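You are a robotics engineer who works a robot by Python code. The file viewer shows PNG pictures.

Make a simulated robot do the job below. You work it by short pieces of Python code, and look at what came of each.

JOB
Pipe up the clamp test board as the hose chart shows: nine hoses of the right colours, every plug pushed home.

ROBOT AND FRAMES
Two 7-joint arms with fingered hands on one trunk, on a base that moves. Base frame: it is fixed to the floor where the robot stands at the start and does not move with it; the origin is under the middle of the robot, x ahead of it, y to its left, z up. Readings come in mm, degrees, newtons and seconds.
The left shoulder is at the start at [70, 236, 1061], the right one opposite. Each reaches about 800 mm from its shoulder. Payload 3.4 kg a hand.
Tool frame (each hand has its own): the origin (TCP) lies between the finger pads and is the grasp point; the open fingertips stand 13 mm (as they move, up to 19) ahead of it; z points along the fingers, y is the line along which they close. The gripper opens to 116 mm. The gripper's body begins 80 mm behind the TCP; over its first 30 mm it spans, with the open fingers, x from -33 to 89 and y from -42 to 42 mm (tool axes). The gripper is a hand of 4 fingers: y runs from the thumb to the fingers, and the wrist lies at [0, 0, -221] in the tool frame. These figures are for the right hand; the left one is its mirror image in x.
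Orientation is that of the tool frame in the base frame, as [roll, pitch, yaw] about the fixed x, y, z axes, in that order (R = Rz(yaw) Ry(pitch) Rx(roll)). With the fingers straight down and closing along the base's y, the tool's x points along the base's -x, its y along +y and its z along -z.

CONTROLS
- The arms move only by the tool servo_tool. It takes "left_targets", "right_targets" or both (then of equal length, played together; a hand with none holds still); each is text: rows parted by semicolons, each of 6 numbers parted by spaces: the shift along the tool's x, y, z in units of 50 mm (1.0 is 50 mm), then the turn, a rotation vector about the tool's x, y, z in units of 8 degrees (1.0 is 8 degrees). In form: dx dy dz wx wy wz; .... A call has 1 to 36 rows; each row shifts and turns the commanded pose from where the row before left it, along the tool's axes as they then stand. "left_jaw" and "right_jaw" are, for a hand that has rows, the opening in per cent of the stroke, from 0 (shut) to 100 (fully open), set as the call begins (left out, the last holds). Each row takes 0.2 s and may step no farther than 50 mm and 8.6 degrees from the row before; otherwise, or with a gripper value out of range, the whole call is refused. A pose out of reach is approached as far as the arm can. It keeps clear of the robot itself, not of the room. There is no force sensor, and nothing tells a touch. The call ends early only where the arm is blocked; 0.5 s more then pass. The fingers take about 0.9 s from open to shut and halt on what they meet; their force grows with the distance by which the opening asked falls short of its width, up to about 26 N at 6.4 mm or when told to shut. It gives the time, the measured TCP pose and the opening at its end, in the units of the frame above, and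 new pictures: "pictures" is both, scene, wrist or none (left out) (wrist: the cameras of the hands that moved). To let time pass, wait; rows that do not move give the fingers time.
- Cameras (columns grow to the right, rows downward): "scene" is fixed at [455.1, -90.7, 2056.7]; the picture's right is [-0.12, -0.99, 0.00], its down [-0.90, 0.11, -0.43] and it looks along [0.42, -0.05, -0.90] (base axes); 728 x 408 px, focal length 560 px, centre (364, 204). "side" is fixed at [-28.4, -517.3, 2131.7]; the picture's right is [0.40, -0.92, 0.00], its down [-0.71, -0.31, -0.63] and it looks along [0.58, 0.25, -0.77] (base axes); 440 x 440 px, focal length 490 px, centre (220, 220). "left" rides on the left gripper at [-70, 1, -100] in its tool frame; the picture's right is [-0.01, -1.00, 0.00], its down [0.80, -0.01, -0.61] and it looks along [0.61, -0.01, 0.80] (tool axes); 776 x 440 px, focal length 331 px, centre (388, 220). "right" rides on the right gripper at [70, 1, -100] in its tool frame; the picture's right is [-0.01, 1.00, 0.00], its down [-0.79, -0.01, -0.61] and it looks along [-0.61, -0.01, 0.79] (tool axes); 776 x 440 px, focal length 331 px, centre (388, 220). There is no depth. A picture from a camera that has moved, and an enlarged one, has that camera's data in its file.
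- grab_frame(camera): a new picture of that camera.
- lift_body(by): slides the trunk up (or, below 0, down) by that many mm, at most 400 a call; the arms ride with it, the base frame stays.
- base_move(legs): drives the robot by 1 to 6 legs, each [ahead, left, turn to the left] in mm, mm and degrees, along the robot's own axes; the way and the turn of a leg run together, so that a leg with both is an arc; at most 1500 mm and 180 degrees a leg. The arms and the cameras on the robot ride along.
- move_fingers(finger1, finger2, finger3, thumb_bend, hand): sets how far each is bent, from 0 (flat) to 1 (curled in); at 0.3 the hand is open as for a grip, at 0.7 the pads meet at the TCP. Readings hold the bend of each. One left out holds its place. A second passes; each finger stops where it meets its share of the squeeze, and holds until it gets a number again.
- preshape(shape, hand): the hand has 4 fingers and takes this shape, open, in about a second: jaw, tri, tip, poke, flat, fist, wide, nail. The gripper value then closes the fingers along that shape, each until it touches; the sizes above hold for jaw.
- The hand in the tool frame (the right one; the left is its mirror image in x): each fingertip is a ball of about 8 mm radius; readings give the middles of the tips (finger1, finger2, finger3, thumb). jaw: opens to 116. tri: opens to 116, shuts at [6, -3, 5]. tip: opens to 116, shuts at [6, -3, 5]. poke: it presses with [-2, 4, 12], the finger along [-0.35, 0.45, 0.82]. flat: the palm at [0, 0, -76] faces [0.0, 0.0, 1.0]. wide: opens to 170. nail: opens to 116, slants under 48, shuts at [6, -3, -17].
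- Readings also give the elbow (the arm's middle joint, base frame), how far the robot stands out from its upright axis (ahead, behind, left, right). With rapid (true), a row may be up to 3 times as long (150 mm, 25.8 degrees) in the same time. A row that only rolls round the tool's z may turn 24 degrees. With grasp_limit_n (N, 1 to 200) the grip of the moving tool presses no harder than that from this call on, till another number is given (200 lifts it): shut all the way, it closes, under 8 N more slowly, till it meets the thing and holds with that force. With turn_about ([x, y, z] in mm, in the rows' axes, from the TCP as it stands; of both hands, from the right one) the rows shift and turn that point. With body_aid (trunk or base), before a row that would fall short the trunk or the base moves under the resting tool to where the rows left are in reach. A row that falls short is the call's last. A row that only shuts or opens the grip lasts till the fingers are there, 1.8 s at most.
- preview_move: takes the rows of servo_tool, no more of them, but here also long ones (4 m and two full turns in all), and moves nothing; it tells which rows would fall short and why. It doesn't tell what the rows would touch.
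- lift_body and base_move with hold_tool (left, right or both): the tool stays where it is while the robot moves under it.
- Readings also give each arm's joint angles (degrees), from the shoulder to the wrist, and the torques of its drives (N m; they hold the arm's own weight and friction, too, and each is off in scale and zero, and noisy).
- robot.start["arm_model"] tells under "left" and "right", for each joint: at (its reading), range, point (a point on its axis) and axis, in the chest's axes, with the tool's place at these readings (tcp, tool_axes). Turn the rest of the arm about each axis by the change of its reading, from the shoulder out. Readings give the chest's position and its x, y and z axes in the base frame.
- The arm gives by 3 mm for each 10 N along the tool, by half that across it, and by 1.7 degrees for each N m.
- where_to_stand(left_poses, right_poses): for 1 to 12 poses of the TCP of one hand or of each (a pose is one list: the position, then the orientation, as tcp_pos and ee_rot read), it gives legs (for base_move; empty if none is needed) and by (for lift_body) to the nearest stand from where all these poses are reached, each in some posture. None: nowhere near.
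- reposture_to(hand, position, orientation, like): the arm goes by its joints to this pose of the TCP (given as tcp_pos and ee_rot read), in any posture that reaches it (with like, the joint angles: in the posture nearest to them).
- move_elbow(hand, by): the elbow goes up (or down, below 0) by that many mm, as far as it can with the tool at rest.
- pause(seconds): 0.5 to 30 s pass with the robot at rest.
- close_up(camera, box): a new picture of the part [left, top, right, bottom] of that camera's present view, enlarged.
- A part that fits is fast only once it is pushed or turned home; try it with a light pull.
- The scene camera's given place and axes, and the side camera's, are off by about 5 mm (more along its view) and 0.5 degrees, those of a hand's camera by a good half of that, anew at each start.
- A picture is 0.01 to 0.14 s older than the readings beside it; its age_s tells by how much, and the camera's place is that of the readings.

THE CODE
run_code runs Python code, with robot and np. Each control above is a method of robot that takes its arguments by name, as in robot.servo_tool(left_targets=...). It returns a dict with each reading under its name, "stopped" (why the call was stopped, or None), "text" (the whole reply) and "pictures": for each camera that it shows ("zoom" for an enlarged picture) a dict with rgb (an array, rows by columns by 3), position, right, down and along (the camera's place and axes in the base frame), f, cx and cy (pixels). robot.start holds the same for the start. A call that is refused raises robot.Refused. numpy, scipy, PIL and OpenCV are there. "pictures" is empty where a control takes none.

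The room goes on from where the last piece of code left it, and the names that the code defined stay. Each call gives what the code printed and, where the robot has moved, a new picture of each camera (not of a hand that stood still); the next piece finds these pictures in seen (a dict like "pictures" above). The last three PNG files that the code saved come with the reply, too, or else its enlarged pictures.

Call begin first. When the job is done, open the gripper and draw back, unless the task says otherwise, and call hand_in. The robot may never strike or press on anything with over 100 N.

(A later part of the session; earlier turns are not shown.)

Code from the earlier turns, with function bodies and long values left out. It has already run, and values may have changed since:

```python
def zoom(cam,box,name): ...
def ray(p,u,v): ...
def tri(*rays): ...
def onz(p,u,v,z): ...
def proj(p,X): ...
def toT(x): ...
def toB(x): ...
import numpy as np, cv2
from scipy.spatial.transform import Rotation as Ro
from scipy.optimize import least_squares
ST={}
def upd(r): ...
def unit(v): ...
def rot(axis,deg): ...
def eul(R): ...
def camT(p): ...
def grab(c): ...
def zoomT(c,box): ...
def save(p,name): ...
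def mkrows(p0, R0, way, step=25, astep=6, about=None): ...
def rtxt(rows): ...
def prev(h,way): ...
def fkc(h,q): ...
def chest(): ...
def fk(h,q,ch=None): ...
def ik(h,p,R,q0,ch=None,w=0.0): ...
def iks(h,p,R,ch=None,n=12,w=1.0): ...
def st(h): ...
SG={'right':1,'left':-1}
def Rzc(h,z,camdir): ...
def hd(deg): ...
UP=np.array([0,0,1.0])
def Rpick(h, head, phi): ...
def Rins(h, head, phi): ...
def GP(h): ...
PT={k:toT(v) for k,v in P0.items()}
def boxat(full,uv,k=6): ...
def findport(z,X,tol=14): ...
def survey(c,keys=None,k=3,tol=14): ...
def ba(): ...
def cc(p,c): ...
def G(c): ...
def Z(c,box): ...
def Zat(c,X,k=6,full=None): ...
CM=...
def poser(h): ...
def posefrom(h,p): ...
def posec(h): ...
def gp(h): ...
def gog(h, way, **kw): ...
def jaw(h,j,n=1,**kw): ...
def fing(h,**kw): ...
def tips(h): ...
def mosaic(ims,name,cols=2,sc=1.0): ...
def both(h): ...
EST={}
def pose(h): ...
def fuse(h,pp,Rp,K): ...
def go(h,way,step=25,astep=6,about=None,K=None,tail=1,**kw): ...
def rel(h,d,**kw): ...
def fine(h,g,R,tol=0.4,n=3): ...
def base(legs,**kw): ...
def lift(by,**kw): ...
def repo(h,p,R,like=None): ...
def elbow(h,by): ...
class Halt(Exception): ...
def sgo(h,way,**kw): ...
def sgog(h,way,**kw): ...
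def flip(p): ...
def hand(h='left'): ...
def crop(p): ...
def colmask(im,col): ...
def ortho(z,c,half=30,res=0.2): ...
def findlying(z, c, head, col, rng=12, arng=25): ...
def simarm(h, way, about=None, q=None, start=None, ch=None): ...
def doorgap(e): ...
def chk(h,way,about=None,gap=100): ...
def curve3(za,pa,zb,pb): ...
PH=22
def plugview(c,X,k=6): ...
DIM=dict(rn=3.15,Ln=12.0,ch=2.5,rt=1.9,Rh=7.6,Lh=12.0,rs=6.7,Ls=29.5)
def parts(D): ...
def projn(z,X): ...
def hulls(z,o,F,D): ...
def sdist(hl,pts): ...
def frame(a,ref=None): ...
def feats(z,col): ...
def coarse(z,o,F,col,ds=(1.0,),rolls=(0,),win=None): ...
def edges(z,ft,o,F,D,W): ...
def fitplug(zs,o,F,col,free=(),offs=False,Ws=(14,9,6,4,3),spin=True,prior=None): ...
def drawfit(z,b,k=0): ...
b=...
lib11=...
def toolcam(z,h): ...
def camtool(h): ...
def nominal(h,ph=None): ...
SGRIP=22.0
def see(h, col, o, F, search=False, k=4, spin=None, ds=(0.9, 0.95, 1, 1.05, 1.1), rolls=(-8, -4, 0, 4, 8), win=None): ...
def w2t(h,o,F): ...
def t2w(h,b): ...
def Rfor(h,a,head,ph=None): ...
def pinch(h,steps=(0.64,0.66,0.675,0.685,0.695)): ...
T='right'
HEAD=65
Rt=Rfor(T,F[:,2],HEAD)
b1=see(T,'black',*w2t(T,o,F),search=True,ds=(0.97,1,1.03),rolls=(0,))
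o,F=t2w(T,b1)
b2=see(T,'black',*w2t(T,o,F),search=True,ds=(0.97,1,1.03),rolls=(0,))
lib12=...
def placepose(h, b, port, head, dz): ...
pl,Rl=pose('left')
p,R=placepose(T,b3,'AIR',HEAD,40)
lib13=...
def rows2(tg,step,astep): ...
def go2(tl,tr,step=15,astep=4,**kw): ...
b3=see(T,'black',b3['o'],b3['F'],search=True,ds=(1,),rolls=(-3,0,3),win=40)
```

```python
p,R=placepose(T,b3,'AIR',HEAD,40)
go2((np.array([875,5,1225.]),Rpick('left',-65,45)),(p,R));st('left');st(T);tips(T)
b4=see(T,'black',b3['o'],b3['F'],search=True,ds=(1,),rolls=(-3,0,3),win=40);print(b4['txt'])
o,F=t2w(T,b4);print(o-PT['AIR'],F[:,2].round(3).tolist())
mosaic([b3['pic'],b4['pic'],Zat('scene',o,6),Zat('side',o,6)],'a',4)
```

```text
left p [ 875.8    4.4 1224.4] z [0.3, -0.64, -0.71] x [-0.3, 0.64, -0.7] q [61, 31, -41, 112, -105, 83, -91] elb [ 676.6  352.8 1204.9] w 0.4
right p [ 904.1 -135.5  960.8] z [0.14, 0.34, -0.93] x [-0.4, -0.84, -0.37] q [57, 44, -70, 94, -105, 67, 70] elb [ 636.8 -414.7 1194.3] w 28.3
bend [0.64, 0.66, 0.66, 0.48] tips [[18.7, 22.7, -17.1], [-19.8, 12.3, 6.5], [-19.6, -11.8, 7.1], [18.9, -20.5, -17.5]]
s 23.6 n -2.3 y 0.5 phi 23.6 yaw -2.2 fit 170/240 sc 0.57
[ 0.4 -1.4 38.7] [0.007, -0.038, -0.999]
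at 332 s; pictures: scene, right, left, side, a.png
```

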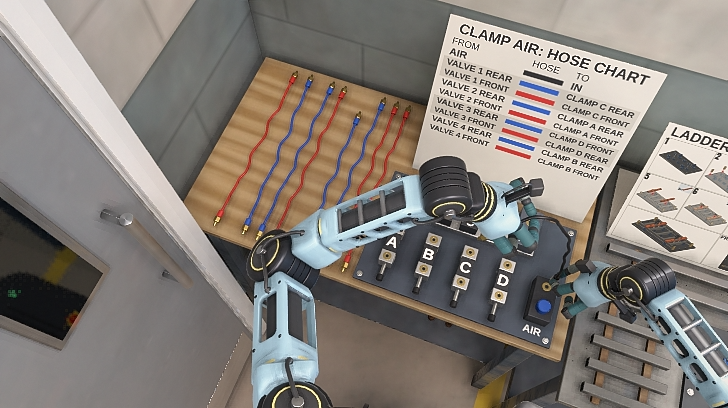

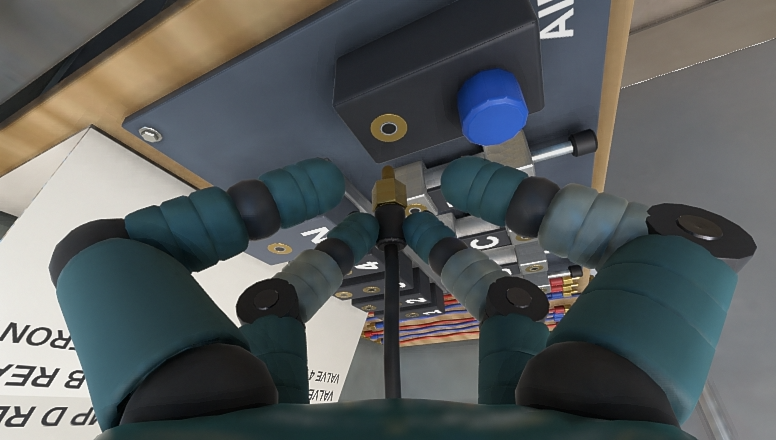

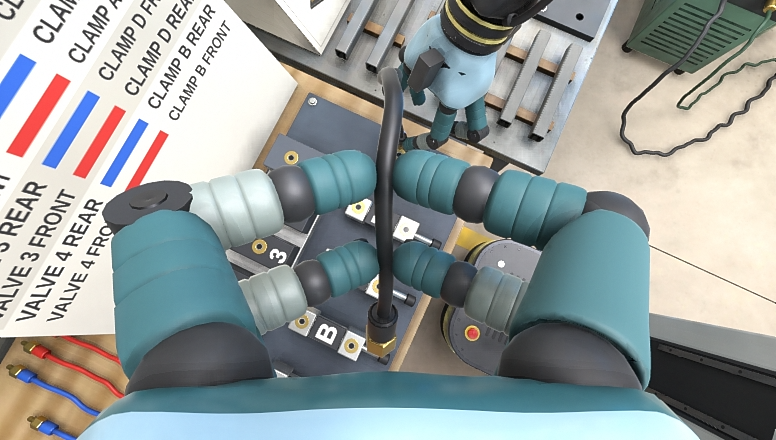

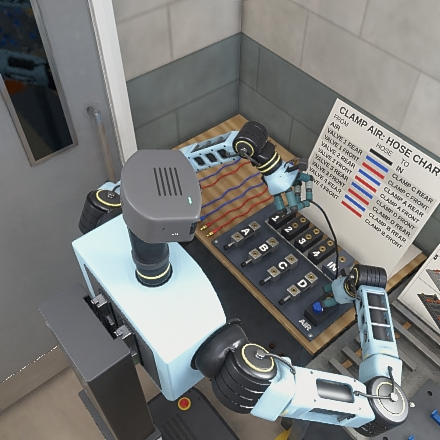

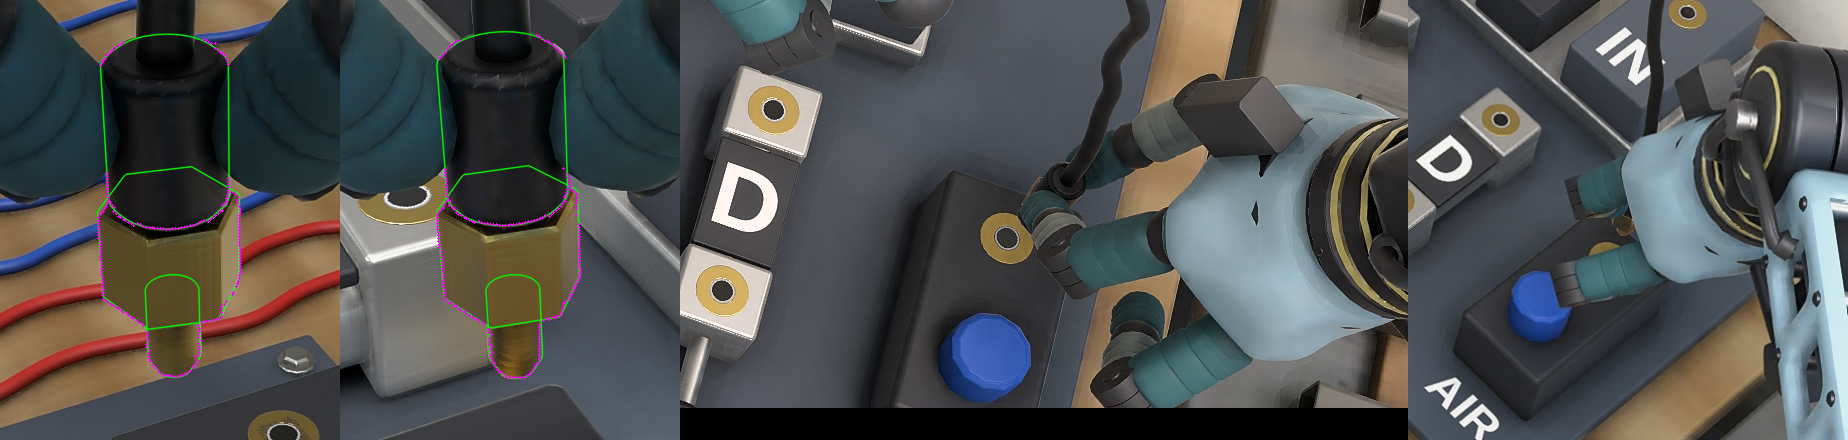

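```python
lib14=r'''
RP=9.5
def fitport(z,c,up,freeR=False,Ws=(16,8,4,3)):
    ft=feats(z,'red');im,br=ft[0],ft[1];F=frame(up);t=np.linspace(0,2*np.pi,120,endpoint=False);U=np.cos(t)[:,None]*F[:,0]+np.sin(t)[:,None]*F[:,1]
    c=np.array(c,float);c0=c.copy();r=RP
    for W in Ws:
        P=projn(z,c+r*U);Tn=np.roll(P,-1,0)-np.roll(P,1,0);N=np.c_[Tn[:,1],-Tn[:,0]];N/=np.linalg.norm(N,axis=1)[:,None]
        if ((P-P.mean(0))*N).sum()<0:N=-N
        ts=np.arange(-W-5,W+5.1,0.5);Q=(P[:,None]+ts[None,:,None]*N[:,None]-.5).astype(np.float32);sam=lambda m:cv2.remap(m,Q[...,0],Q[...,1],cv2.INTER_LINEAR,borderMode=cv2.BORDER_REPLICATE)
        I=sam(im);ye=np.clip(I[...,1]-I[...,2],0,None);gr=np.roll(ye,2,1)-np.roll(ye,-2,1);gr[:,:10]=0;gr[:,-10:]=0;k=gr.argmax(1).clip(1,len(ts)-2);r_=np.arange(len(k))
        a,b,c_=gr[r_,k-1],gr[r_,k],gr[r_,k+1];tt=ts[k]+0.5*np.clip(0.5*(a-c_)/(a-2*b+c_-1e-6),-.5,.5)
        good=(b>10)&(ye[r_,np.minimum(k+8,len(ts)-1)]<18);E=P+tt[:,None]*N
        if good.sum()<25: return None
        f=lambda x:np.r_[((projn(z,x[:3]+(x[3] if freeR else RP)*U)-E)*N).sum(1)[good],(x[:3]-c0)*(3 if freeR else 0.3)]
        s=least_squares(f,np.r_[c,r] if freeR else c,loss='cauchy',f_scale=max(0.7,W/4));c=s.x[:3];r=s.x[3] if freeR else RP
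    return c,r,int((np.abs(s.fun[:-3])<0.8).sum())
def seeport(h,port,z=None,**kw):
    p,R=pose(h);c=R.T@(PT[port]-p)
    if z is None:
        ct=camtool(h);z=toolcam(zoomT(h,boxat(ct,proj(ct,c),4)),h)
    r=fitport(z,c,R.T@UP,**kw)
    if r is None: return None
    return r+(R@(r[0]-c),)
'''
open('lib14.py','w').write(lib14);exec(lib14)
zs_=Zat('scene',o,6);Rv=G('right')
print('button',tri(ray(zs_,305,357),ray(Rv,497,121)))
print('sleeve top predicted',proj(zs_,o-F[:,2]*29.4))
for k in ('AIR','IN'):
    print(k,seeport(T,k,freeR=True),seeport(T,k))
for z in [Zat('scene',PT['DF'],6)]:
    print(fitport(z,PT['DF'],UP,freeR=True,Ws=(6,4,3)))
for k in('3R','3F','BR','BF'):
    print(k,seeport('left',k,freeR=True,Ws=(8,4,3)))
im=zs_['rgb'].copy();cv2.polylines(im,[np.round((hl[0]-.5)*16).astype(np.int32) for hl in hulls(zs_,o,F,DIM)],True,(0,255,0),1,cv2.LINE_AA,4);save(cv2.resize(im[120:280,290:470],None,fx=3,fy=3),'a')
```

```text
button (array([ 861.2, -113.5,  918.5]), [0.5324287912377047, 0.5324287912379572])
sleeve top predicted [386.8 179.5]
AIR (array([ 1.4,  0. , 63.9]), np.float64(9.455499764554437), 120, array([0.1, 0.3, 0.2])) (array([ 1.1,  0. , 64.6]), 9.5, 120, array([ 0.3,  0.8, -0.4]))
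IN (array([-112.4,  -88.1,   97.1]), np.float64(9.471666659081741), 120, array([-0.3,  0.2,  0. ])) (array([-112.9,  -88.4,   97.7]), 9.5, 119, array([ 0.3,  0.8, -0.3]))
(array([860. , -24.8, 894.7]), np.float64(9.391183203372027), 120)
3R None
3F (array([225. , 166. , 219.2]), np.float64(9.477520973245285), 120, array([-0.8, -0.2, -0.1]))
BR (array([305.6, 110.4, 161.6]), np.float64(9.389389254521614), 88, array([-0.5, -0.4, -0.1]))
BF (array([327.5,  44.4, 139.8]), np.float64(9.373919827547258), 120, array([-0.3, -0.3, -0.1]))
at 332 s; pictures: a.png
```

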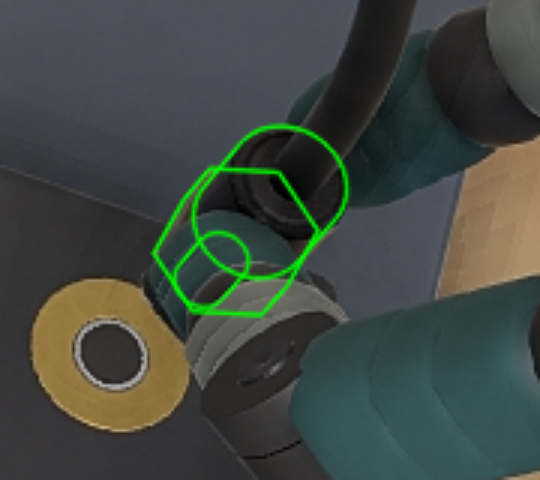

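```python
RP=9.46
lib15=r'''
def relook(h,col,b,wide=False):
    n=see(h,col,b['o'],b['F'],search=True,ds=(1,),rolls=(-6,-3,0,3,6) if wide else (0,),win=90 if wide else 30,spin=wide)
    if n['n']<110 and not wide: return relook(h,col,b,True)
    return n
def offs(h,b,port):
    # shoulder and tip relative to the port, table axes; port seen in the same picture if possible
    p,R=pose(h);r=None
    try: r=seeport(h,port)
    except Exception as e: pass
    ok=r is not None and r[2]>55 and np.linalg.norm(r[3])<3
    c=R.T@(PT[port]-p)
    if ok:
        v=unit(r[0]-camtool(h)['position']);d=r[0]-c;c=r[0]-v*(d@v)*(0.3 if r[2]>100 else 0.7)
    return R@(b['o']-c),R@(b['o']+b['a']*DIM['Ln']-c),R@b['a'],(r[2] if r else 0),c
def align(h,col,b,port,head,dz=15,n=3):
    p,R=placepose(h,b,port,head,dz);sgo(h,[(p,R)],step=10,astep=4)
    for i in range(n):
        b=relook(h,col,b);sh,tp,a,q,c=offs(h,b,port);print(' ',b['txt'],'| tip',tp,'axis',np.round(a[:2],3).tolist(),q)
        if np.hypot(*tp[:2])<0.35 and np.hypot(*a[:2])<0.02: break
        p,R=pose(h);Rn=R
        if np.hypot(*a[:2])>0.015: Rn=rot(np.cross(a,-UP),np.degrees(np.arccos(-a[2])))@R
        tip=b['o']+b['a']*DIM['Ln'];W=p+R@tip-[tp[0],tp[1],tp[2]-(dz-DIM['Ln'])]
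        go(h,[(W-Rn@tip,Rn)],step=5,K=0,tail=2)
    return b
'''
open('lib15.py','w').write(lib15);exec(lib15)
HEAD=85
p,R=placepose(T,b4,'AIR',HEAD,30);go2((np.array([885,5,1205.]),Rpick('left',-70,45)),(p,R))
bb=align(T,'black',b4,'AIR',HEAD)
pics=[bb['pic']]
for d in (4,3,3):
    rel(T,[0,0,-d],step=1.5,K=0,tail=2);e=ST['e'];bb=relook(T,'black',bb);sh,tp,a,q,c=offs(T,bb,'AIR');print(d,bb['txt'],'sh',sh,'e',e,q);pics.append(bb['pic'])
mosaic(pics,'a',4)
```

```text
s 23.1 n -1.8 y 0.3 phi 25.8 yaw -1.6 fit 183/231 sc 0.53 | tip [ 0.3 -1.9  3.7] axis [-0.015, -0.038] 106
  s 23.3 n -2.1 y 0.4 phi 26.1 yaw -1.5 fit 183/243 sc 0.53 | tip [0.3 0.7 4.3] axis [-0.001, -0.004] 107
  s 23.3 n -2.1 y 0.3 phi 26.2 yaw -1.5 fit 187/243 sc 0.53 | tip [0.  0.4 4.1] axis [-0.002, -0.007] 107
4 s 23.2 n -2.0 y 0.3 phi 27.7 yaw -1.6 fit 164/230 sc 0.52 sh [-0.5 -1.2 11.1] e [-0.5  0.8  1.3] 104
3 s 22.5 n -1.3 y 0.4 phi 25.6 yaw -2.4 fit 166/242 sc 0.45 sh [-0.1 -0.9  9.6] e [ 0.7 -0.3  1.2] 97
3 s 22.3 n -1.7 y 0.5 phi 30.2 yaw -2.7 fit 149/224 sc 0.43 sh [-0.2 -2.   7.4] e [0.8 1.3 1.6] 93
at 340 s; pictures: scene, right, left, side, a.png
```

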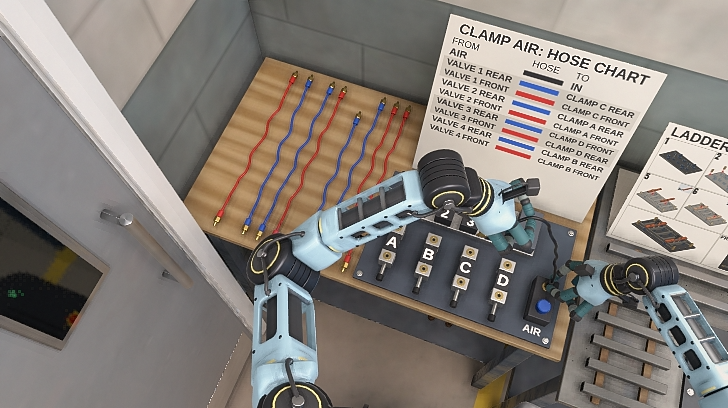

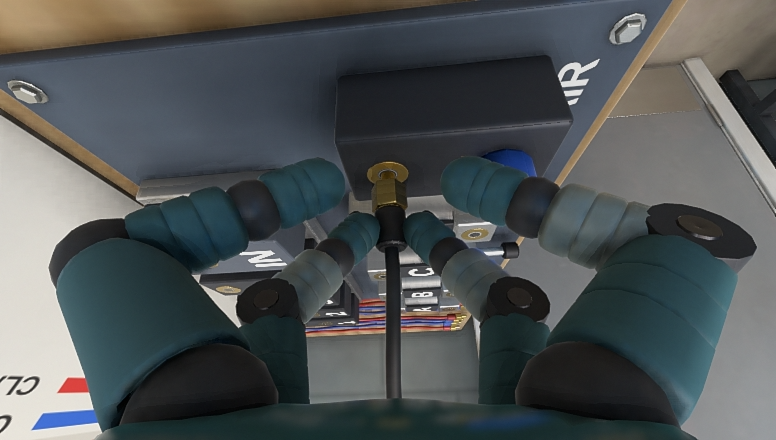

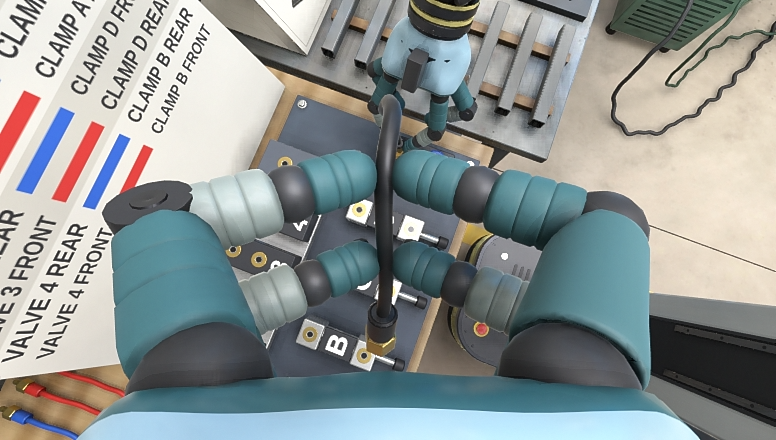

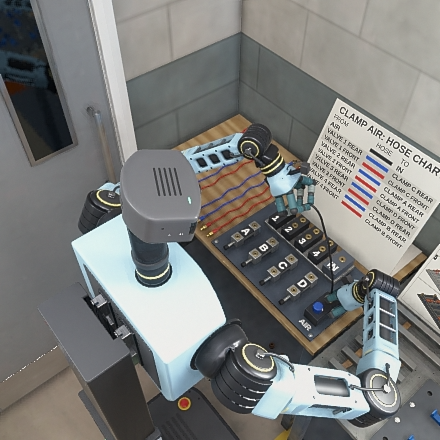

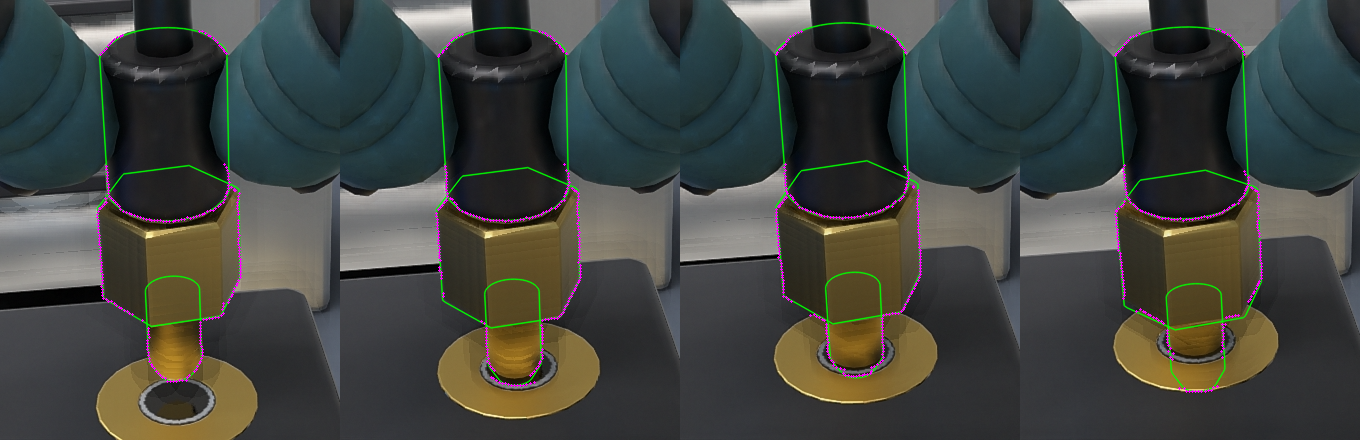

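```python
src=open('lib10.py').read().replace("if i==2: ok&=","if i==0 and ST.get('nonip'): ok&=False\n        if i==2: ok&=").replace("DIM=dict(rn=3.15,Ln=12.0,ch=2.5,rt=1.9,Rh=7.6,Lh=12.0,rs=6.7,Ls=29.5)","DIM=dict(rn=3.05,Ln=10.97,ch=1.83,rt=2.05,Rh=7.86,Lh=12.05,rs=6.55,Ls=29.43)")
open('lib10.py','w').write(src);exec(src)
ST['nonip']=True;pics=[];bb['o'],bb['F']=bb['o'],bb['F']
for d in (3,3,3,2):
    rel(T,[0,0,-d],step=1.5,K=0,tail=2);e=ST['e'];bb=see(T,'black',bb['o'],bb['F'],spin=False);sh,tp,a,q,c=offs(T,bb,'AIR');print(d,bb['txt'],'sh',sh,'e',e,q,ST['right_fingertips'][1:3]);pics.append(bb['z']['rgb'][::-1,::-1][:,218:558])
    if sh[2]<0.3: break
mosaic(pics,'a',4)
```

```text
err right [1.  1.1 3.7] 0.4
3 s 21.5 n -2.0 y 0.7 phi 28.5 yaw -2.8 fit 163/195 sh [-0.  -0.5  6.2] e [1.  1.1 3.7] 90 [[-19.8, 12.3, 6.5], [-19.9, -12.0, 5.6]]
3 s 18.2 n -1.2 y 0.9 phi 48.7 yaw -3.4 fit 86/123 sh [-0.5 -8.8  5.8] e [0.6 0.5 1.8] 92 [[-19.1, 12.4, 6.2], [-18.7, -10.8, 5.8]]
3 s 18.1 n 7.8 y 1.1 phi 47.3 yaw -3.5 fit 53/104 sh [ -1.2 -16.4   7. ] e [ 0.7 -1.2  2. ] 93 [[-18.5, 11.7, 6.1], [-19.2, -10.2, 6.4]]
  err right [ 0.1 -1.5  3.5] 0.7
2 s 19.0 n 0.9 y 0.8 phi 45.9 yaw -2.7 fit 49/102 sh [ -1.9 -10.    0.1] e [ 0.1 -1.5  3.5] 93 [[-18.5, 11.7, 6.1], [-19.2, -10.2, 6.4]]
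at 343 s; pictures: scene, right, side, a.png
```

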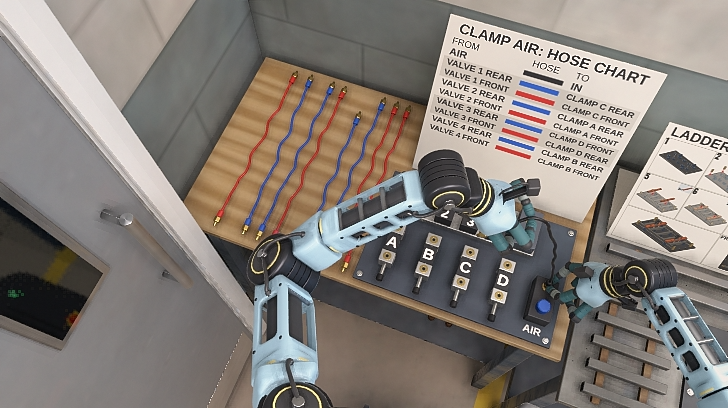

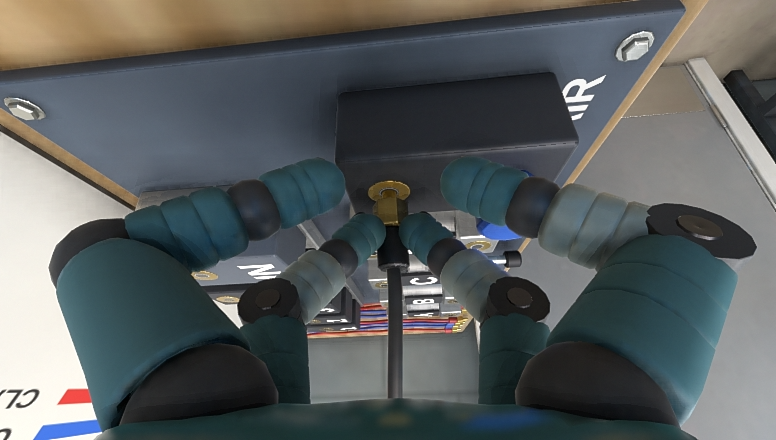

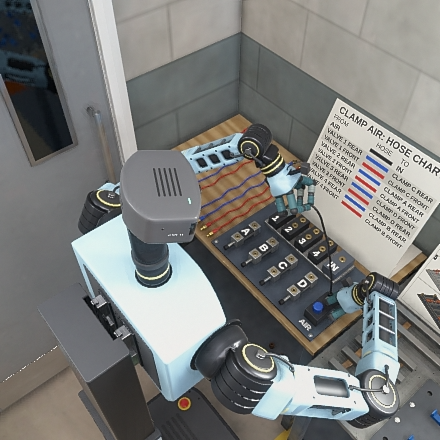

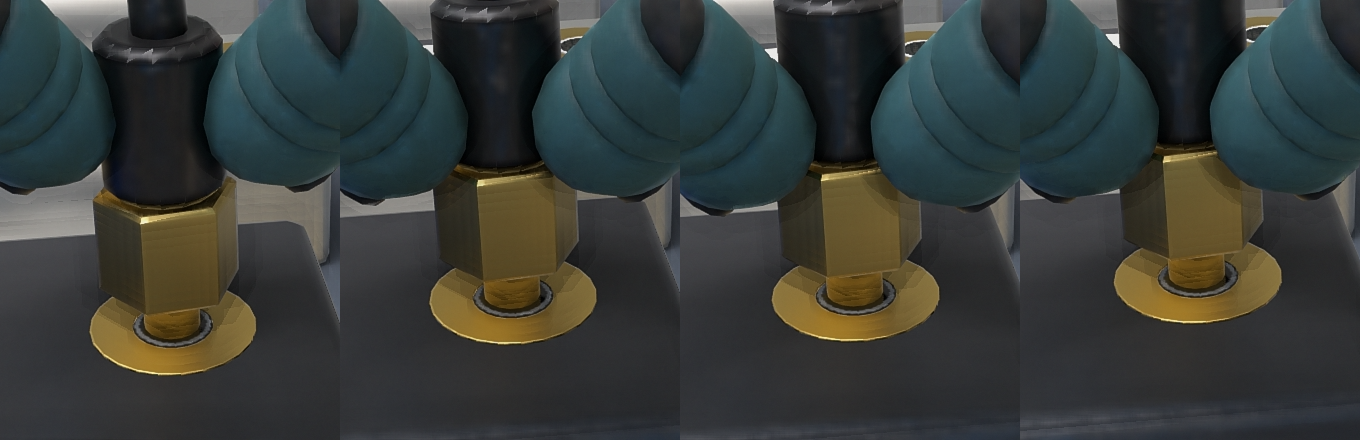

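```python
fing(T,finger2=0.63,finger3=0.63);upd(robot.pause(seconds=0.5));tips(T)
EST.pop(T);rel(T,[0,0,12],step=4,K=0.7)
o,F=w2t(T,PT['AIR']+[0,0,6],frame([0,0,-1]))
bb=see(T,'black',o,F,search=True,ds=(1,),rolls=(-6,-3,0,3,6),win=60);sh,tp,a,q,c=offs(T,bb,'AIR');print(bb['txt'],'sh',sh,'tip',tp,a.round(3).tolist(),q)
z6=see(T,'black',bb['o'],bb['F'],k=6,spin=False)
mosaic([bb['pic'],z6['z']['rgb'][::-1,::-1],Zat('scene',PT['AIR'],6)],'a',3)
```

```text
bend [0.64, 0.63, 0.63, 0.48] tips [[18.7, 22.7, -17.1], [-18.5, 17.7, 4.7], [-19.2, -19.2, 5.0], [18.9, -20.5, -17.5]]
s 21.8 n -3.7 y 0.4 phi 30.2 yaw -3.7 fit 222/265 sc 0.49 sh [-0.3 -1.1  6.6] tip [ 0.  -2.  -4.3] [0.029, -0.086, -0.996] 90
at 346 s; pictures: scene, right, side, a.png
```

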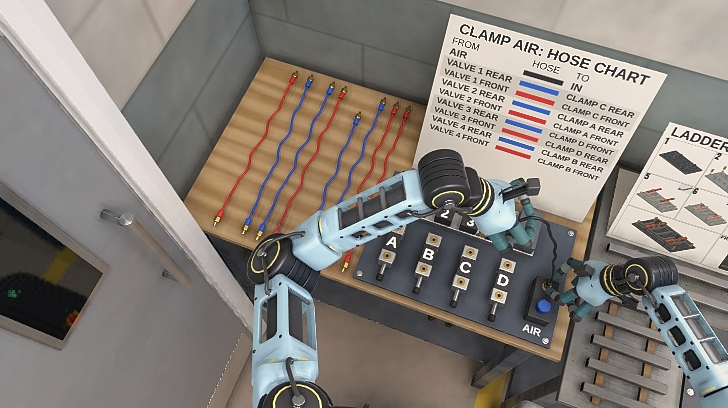

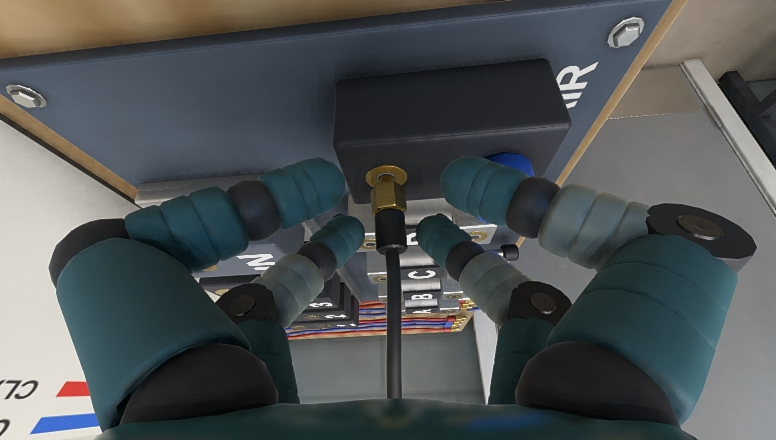

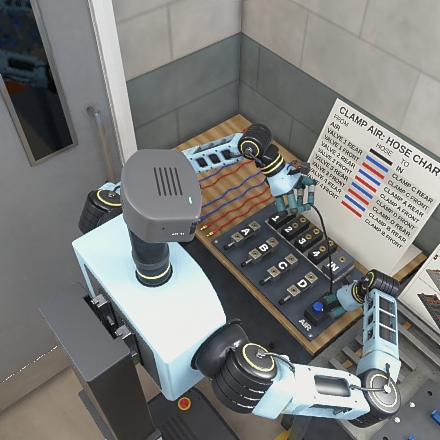

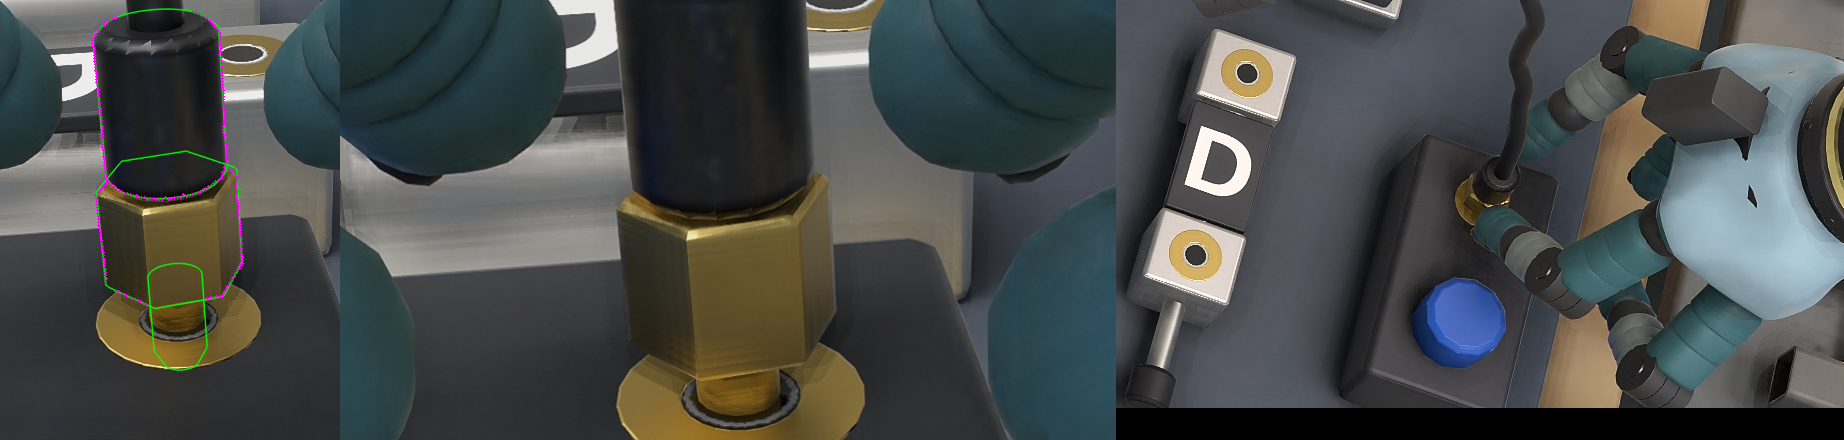

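```python
o,F=t2w(T,bb);R=pose(T)[1]
gog(T,[(o-F[:,2]*23,R)],step=2,K=0,tail=2)
pinch(T,(0.65,0.665,0.68,0.695));upd(robot.pause(seconds=1));tips(T)
bb=relook(T,'black',bb);sh,tp,a,q,c=offs(T,bb,'AIR');print(bb['txt'],'sh',sh,'tip',tp,a.round(3).tolist(),q)
pics=[bb['pic']]
for i in range(2):
    if np.hypot(*a[:2])<0.015:break
    rel(T,[a[0]*28,a[1]*28,0.3],step=1,K=0,tail=2);bb=relook(T,'black',bb);sh,tp,a,q,c=offs(T,bb,'AIR');print(bb['txt'],'sh',sh,'tip',tp,a.round(3).tolist(),q,ST['e']);pics.append(bb['pic'])
for d in (2,2):
    rel(T,[0,0,-d],step=1,K=0,tail=2);bb=relook(T,'black',bb);sh,tp,a,q,c=offs(T,bb,'AIR');print(d,bb['txt'],'sh',sh,'tip',tp,a.round(3).tolist(),q,ST['e']);pics.append(bb['pic'])
mosaic(pics,'a',5)
```

```text
tips [[-18.9, 11.6, 5.2], [-19.0, -11.7, 5.9]]
bend [0.64, 0.67, 0.67, 0.48] tips [[18.7, 22.7, -17.1], [-18.9, 11.6, 5.2], [-19.0, -11.7, 5.9], [18.9, -20.5, -17.5]]
s 23.1 n -0.5 y 0.5 phi 30.7 yaw -4.1 fit 169/198 sc 0.47 sh [-0.2 -0.8  6.5] tip [ 0.2 -1.9 -4.4] [0.036, -0.095, -0.995] 90
s 23.1 n -0.7 y 0.7 phi 28.4 yaw -2.9 fit 165/196 sc 0.44 sh [-0.1 -1.7  7. ] tip [ 0.1 -2.3 -4. ] [0.017, -0.054, -0.998] 89 [-0.2 -0.1  0.5]
s 23.2 n -1.0 y 0.7 phi 25.6 yaw -2.3 fit 155/204 sc 0.47 sh [ 0. -2.  7.] tip [ 0.2 -2.1 -4. ] [0.012, -0.005, -1.0] 89 [ 0.1  0.6 -0.9]
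2 s 22.7 n -1.1 y 0.7 phi 25.5 yaw -1.7 fit 169/201 sc 0.47 sh [ 0.1 -1.5  6.6] tip [ 0.1 -1.5 -4.4] [0.002, -0.002, -1.0] 89 [ 0.6 -0.   1.7]
2 s 22.4 n -1.2 y 0.8 phi 25.4 yaw -1.2 fit 164/199 sc 0.47 sh [ 0.2 -0.9  6.1] tip [ 0.1 -0.9 -4.9] [-0.007, 0.0, -1.0] 88 [ 0.8 -0.3  1.7]
at 356 s; pictures: scene, side, a.png
```

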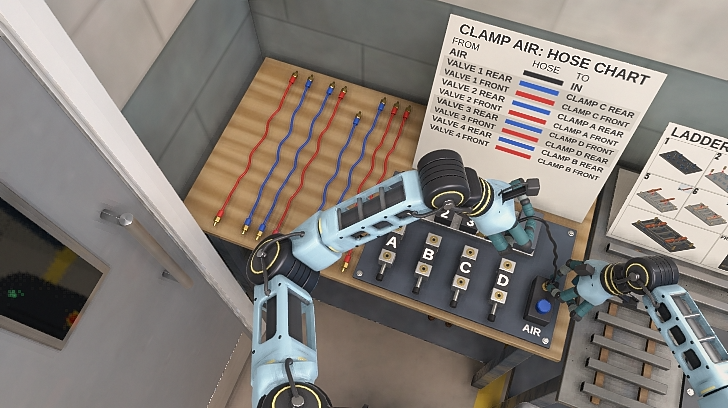

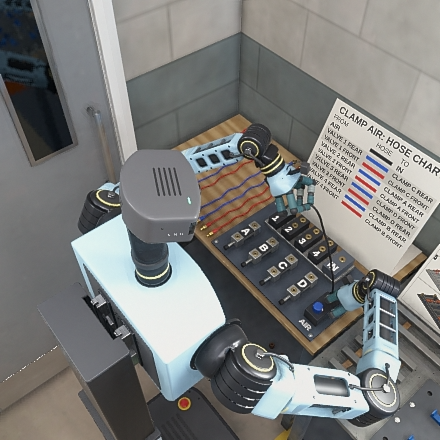

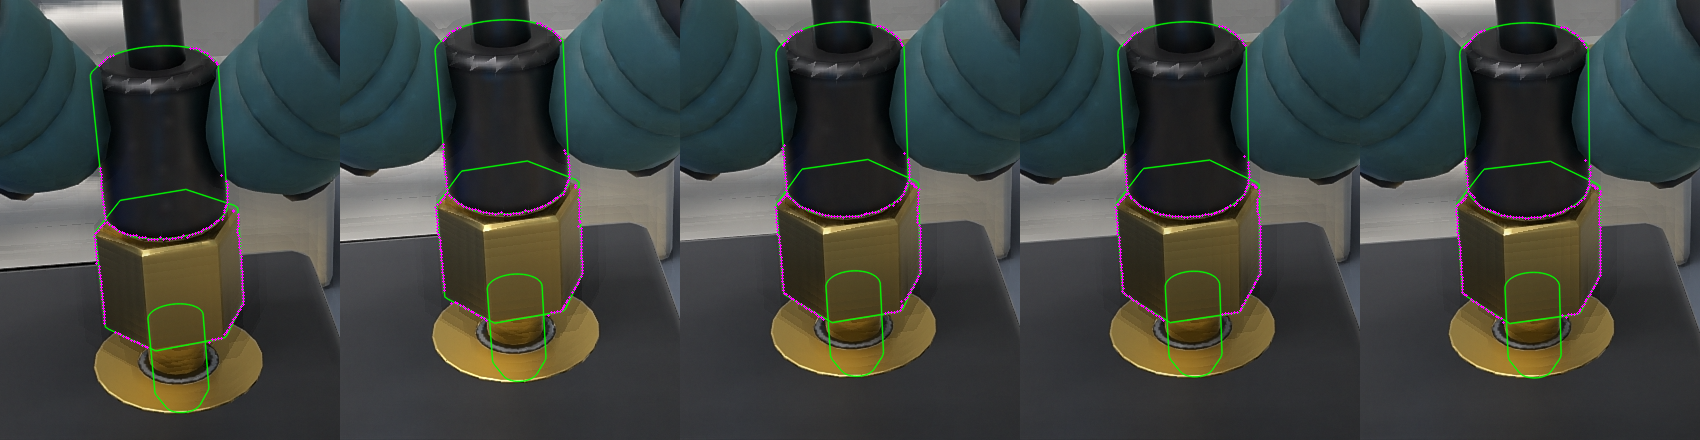

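```python
pics=[]
fing(T,finger2=0.73,finger3=0.73);tips(T)
for d in (1.5,1.5,1.5,1.5):
    rel(T,[0,0,-d],step=1,K=0,tail=2);bb=relook(T,'black',bb);sh,tp,a,q,c=offs(T,bb,'AIR');print(d,bb['txt'],'sh',sh,a.round(3).tolist(),q,ST['e'],ST['right_fingertips'][1:3],ST['right_joint torques']);pics.append(bb['pic'])
    if sh[2]<1 or float(bb['txt'].split()[1])<19: break
mosaic(pics,'a',5)
```

```text
bend [0.64, 0.67, 0.67, 0.48] tips [[18.7, 22.7, -17.1], [-18.9, 11.6, 5.2], [-19.0, -11.7, 5.9], [18.9, -20.5, -17.5]]
  err right [-0.5  0.1  3.6] 0.6
1.5 s 21.8 n -1.2 y 0.5 phi 25.6 yaw -0.2 fit 156/196 sc 0.47 sh [ 0.4 -0.8  5.8] [-0.024, -0.0, -1.0] 87 [-0.5  0.1  3.6] [[-18.9, 11.6, 5.2], [-19.0, -11.7, 5.9]] [6.42, 2.22, 1.62, 0.5, -0.73, 0.37, -0.05]
  err right [-0.9  0.7  3.1] 0.5
1.5 s 20.7 n -1.5 y 0.5 phi 26.2 yaw -0.8 fit 154/194 sc 0.46 sh [ 0.3 -0.5  5.6] [-0.015, -0.012, -1.0] 87 [-0.9  0.7  3.1] [[-18.9, 11.6, 5.2], [-19.0, -11.7, 5.9]] [5.94, 2.1, 1.5, 0.7, -0.68, 0.41, -0.03]
1.5 s 17.7 n -3.4 y 0.7 phi 29.6 yaw -0.1 fit 128/159 sc 0.37 sh [ 0.3 -0.4  5.7] [-0.033, -0.07, -0.997] 90 [0.4 0.  0.9] [[-18.4, 11.4, 4.9], [-18.8, -10.2, 5.8]] [7.21, 2.14, 2.19, 1.68, -0.31, -0.02, 0.0]
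at 359 s; pictures: scene, right, side, a.png
```

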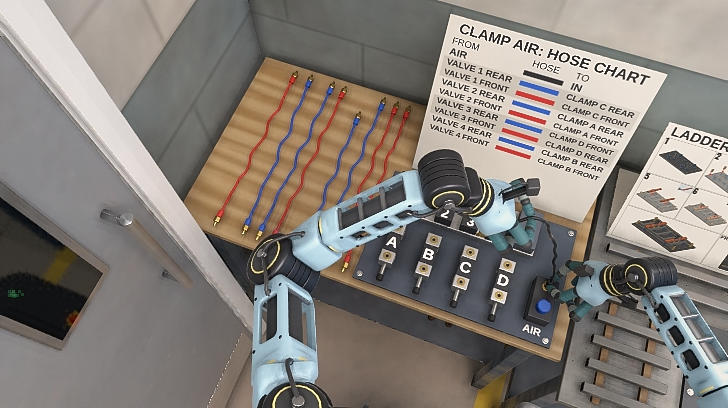

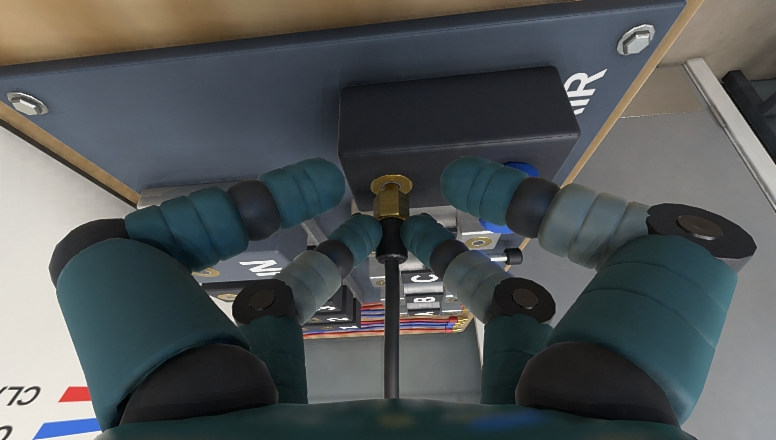

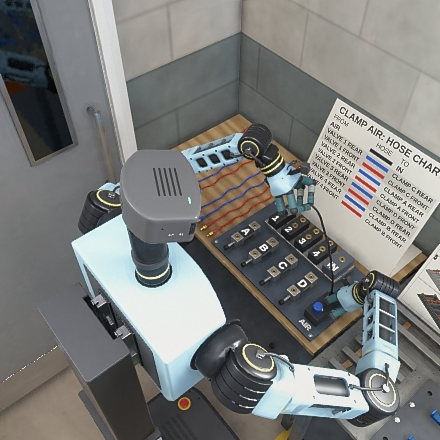

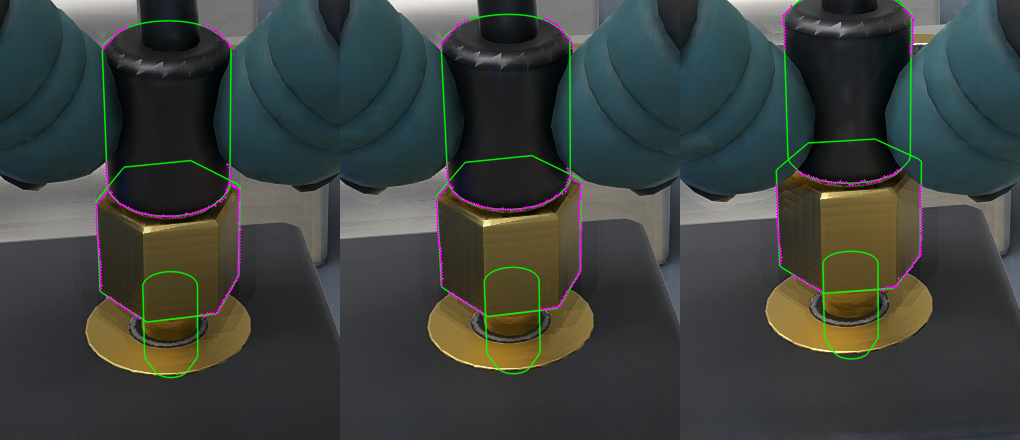

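```python
fing(T,finger2=0.63,finger3=0.63);upd(robot.pause(seconds=0.5))
EST.pop(T);rel(T,[0,0,7],step=4,K=0.7)
o,F=w2t(T,PT['AIR']+[0,0,6],frame([0,0,-1]))
bb=see(T,'black',o,F,search=True,ds=(1,),rolls=(-6,-3,0,3,6),win=60);sh,tp,a,q,c=offs(T,bb,'AIR');print(bb['txt'],'sh',sh,'tip',tp,a.round(3).tolist(),q)
o,F=t2w(T,bb);R=pose(T)[1];pics=[bb['pic']]
gog(T,[(o-F[:,2]*39,R)],step=5,K=0,tail=2)
pinch(T,(0.67,0.69,0.705));upd(robot.pause(seconds=1));tips(T)
def pic(h,X,k=4):
    p,R=pose(h);ct=camtool(h);z=toolcam(zoomT(h,boxat(ct,proj(ct,R.T@(X-p)),k)),h);return z['rgb'][::-1,::-1][:,218:558]
pics.append(pic(T,PT['AIR']+[0,0,22],3))
o,F=w2t(T,o,F);bb=see(T,'black',o,F,search=True,ds=(1,),rolls=(-3,0,3),win=60);sh,tp,a,q,c=offs(T,bb,'AIR');print(bb['txt'],'sh',sh,'tip',tp,a.round(3).tolist(),q);print(gp(T)-PT['AIR'],ST['right_joint torques'])
pics.append(bb['pic']);mosaic(pics,'a',5)
```

```text
s 21.8 n -3.8 y 0.2 phi 29.5 yaw -0.7 fit 207/269 sc 0.49 sh [ 0.1 -1.   6.2] tip [-0.1 -1.7 -4.7] [-0.022, -0.067, -0.998] 90
tips [[-18.7, 11.3, 4.7], [-19.1, -10.3, 5.2]]
bend [0.64, 0.68, 0.69, 0.48] tips [[18.7, 22.7, -17.1], [-18.7, 11.3, 4.7], [-19.1, -10.3, 5.2], [18.9, -20.5, -17.5]]
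s 39.8 n -0.5 y 0.5 phi 30.0 yaw -1.8 fit 206/253 sc 0.52 sh [ 0.2 -0.5  6.1] tip [ 0.1 -1.4 -4.8] [-0.004, -0.077, -0.997] 86
[ 0.5  1.9 45.8] [8.12, 1.77, 2.99, 2.02, 0.04, 0.04, -0.04]
at 367 s; pictures: scene, right, side, a.png
```

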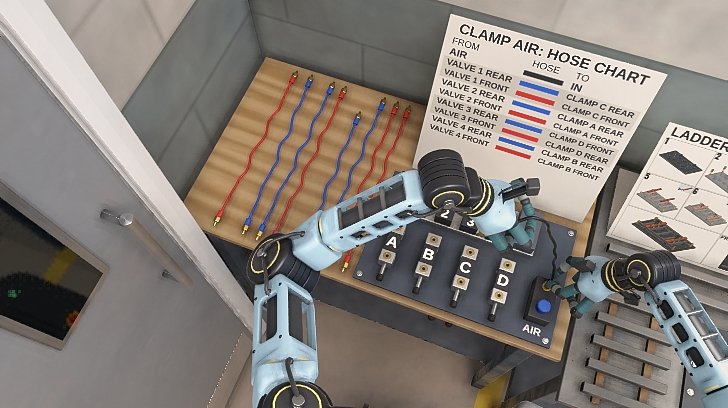

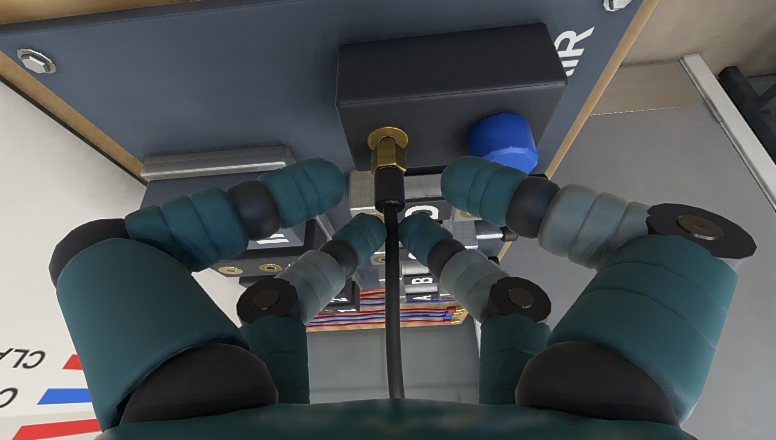

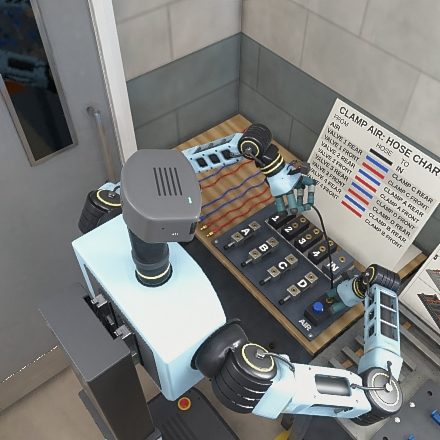

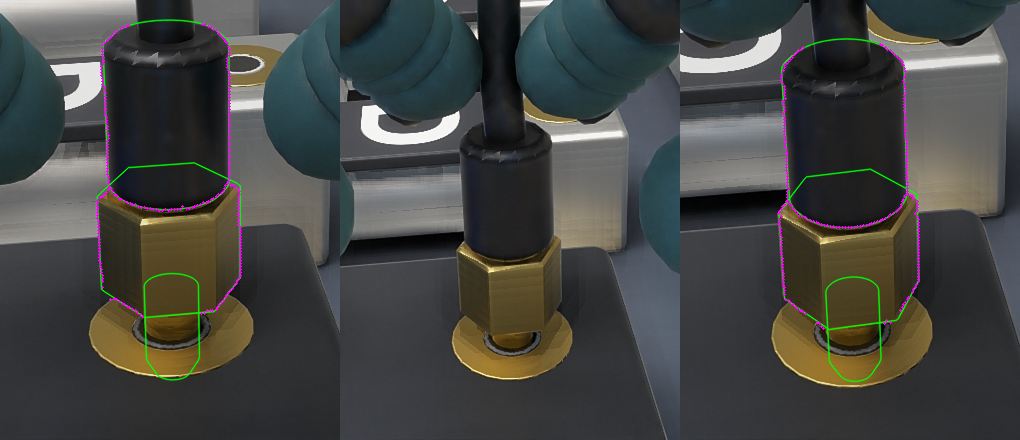

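```python
def track(h,col,b,port,tag=''):
    n=see(h,col,b['o'],b['F'],search=True,ds=(1,),rolls=(0,),win=70,spin=False);sh,tp,a,q,c=offs(h,n,port);n['sh']=sh;n['aw']=a
    print(tag,n['txt'],'sh',sh,a[:2].round(3).tolist(),q,'e',ST['e'],[t[1:] for t in ST[h+'_fingertips'][1:3]],ST[h+'_joint torques'][3:6]);return n
rel(T,[-0.3,-3,0],step=1,K=0,tail=2);bb=track(T,'black',bb,'AIR');pics=[bb['pic']]
for d in (2,2,2,2,2):
    rel(T,[0,0,-d],step=1,K=0,tail=2);bb=track(T,'black',bb,'AIR',d);pics.append(bb['pic'])
    if bb['sh'][2]<1 or np.hypot(*bb['aw'][:2])>0.15: break
mosaic(pics,'a',6,0.8)
```

```text
s 39.5 n -0.5 y 1.3 phi 27.6 yaw -2.6 fit 204/249 sc 0.51 sh [-0.  -1.4  6.6] [0.014, -0.037] 86 e [-0.4  1.7  0.8] [[11.3, 4.7], [-10.3, 5.2]] [1.35, -0.1, 0.11]
2 s 38.0 n -0.0 y 1.2 phi 26.8 yaw -2.1 fit 212/257 sc 0.53 sh [ 0.  -1.3  6.4] [0.007, -0.022] 86 e [0.7 0.2 0.3] [[9.9, 4.6], [-10.3, 5.2]] [1.65, -0.17, 0.01]
2 s 36.2 n -0.1 y 0.8 phi 26.9 yaw -2.2 fit 211/245 sc 0.51 sh [ 0.  -1.2  6.3] [0.009, -0.024] 86 e [-0.4 -1.1  1.8] [[9.9, 4.6], [-9.7, 5.9]] [1.35, -0.21, 0.14]
  err right [0.1 1.5 2.7] 0.2
2 s 35.8 n -0.3 y 0.9 phi 27.3 yaw -2.0 fit 203/244 sc 0.50 sh [ 0.  -0.6  5.9] [0.005, -0.032] 86 e [0.1 1.5 2.7] [[9.9, 4.6], [-9.7, 5.9]] [1.36, -0.36, 0.2]
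  err right [1.4 0.5 5.4] 0.3
2 s 34.7 n -0.4 y 2.4 phi 28.2 yaw -3.7 fit 170/233 sc 0.50 sh [-1.  -2.2  3. ] [0.033, -0.05] 0 e [1.4 0.5 5.4] [[10.9, 5.1], [-8.0, 4.6]] [0.91, -0.6, 0.55]
  err right [ 1.  -0.1  7. ] 0.6
2 s 35.3 n -1.0 y 0.9 phi 29.1 yaw -1.4 fit 183/218 sc 0.49 sh [-0.9 -2.1  0.5] [-0.009, -0.061] 0 e [ 1.  -0.1  7. ] [[10.8, 7.2], [-8.3, 5.8]] [-0.07, -1.19, 0.83]
at 374 s; pictures: scene, right, side, a.png
```

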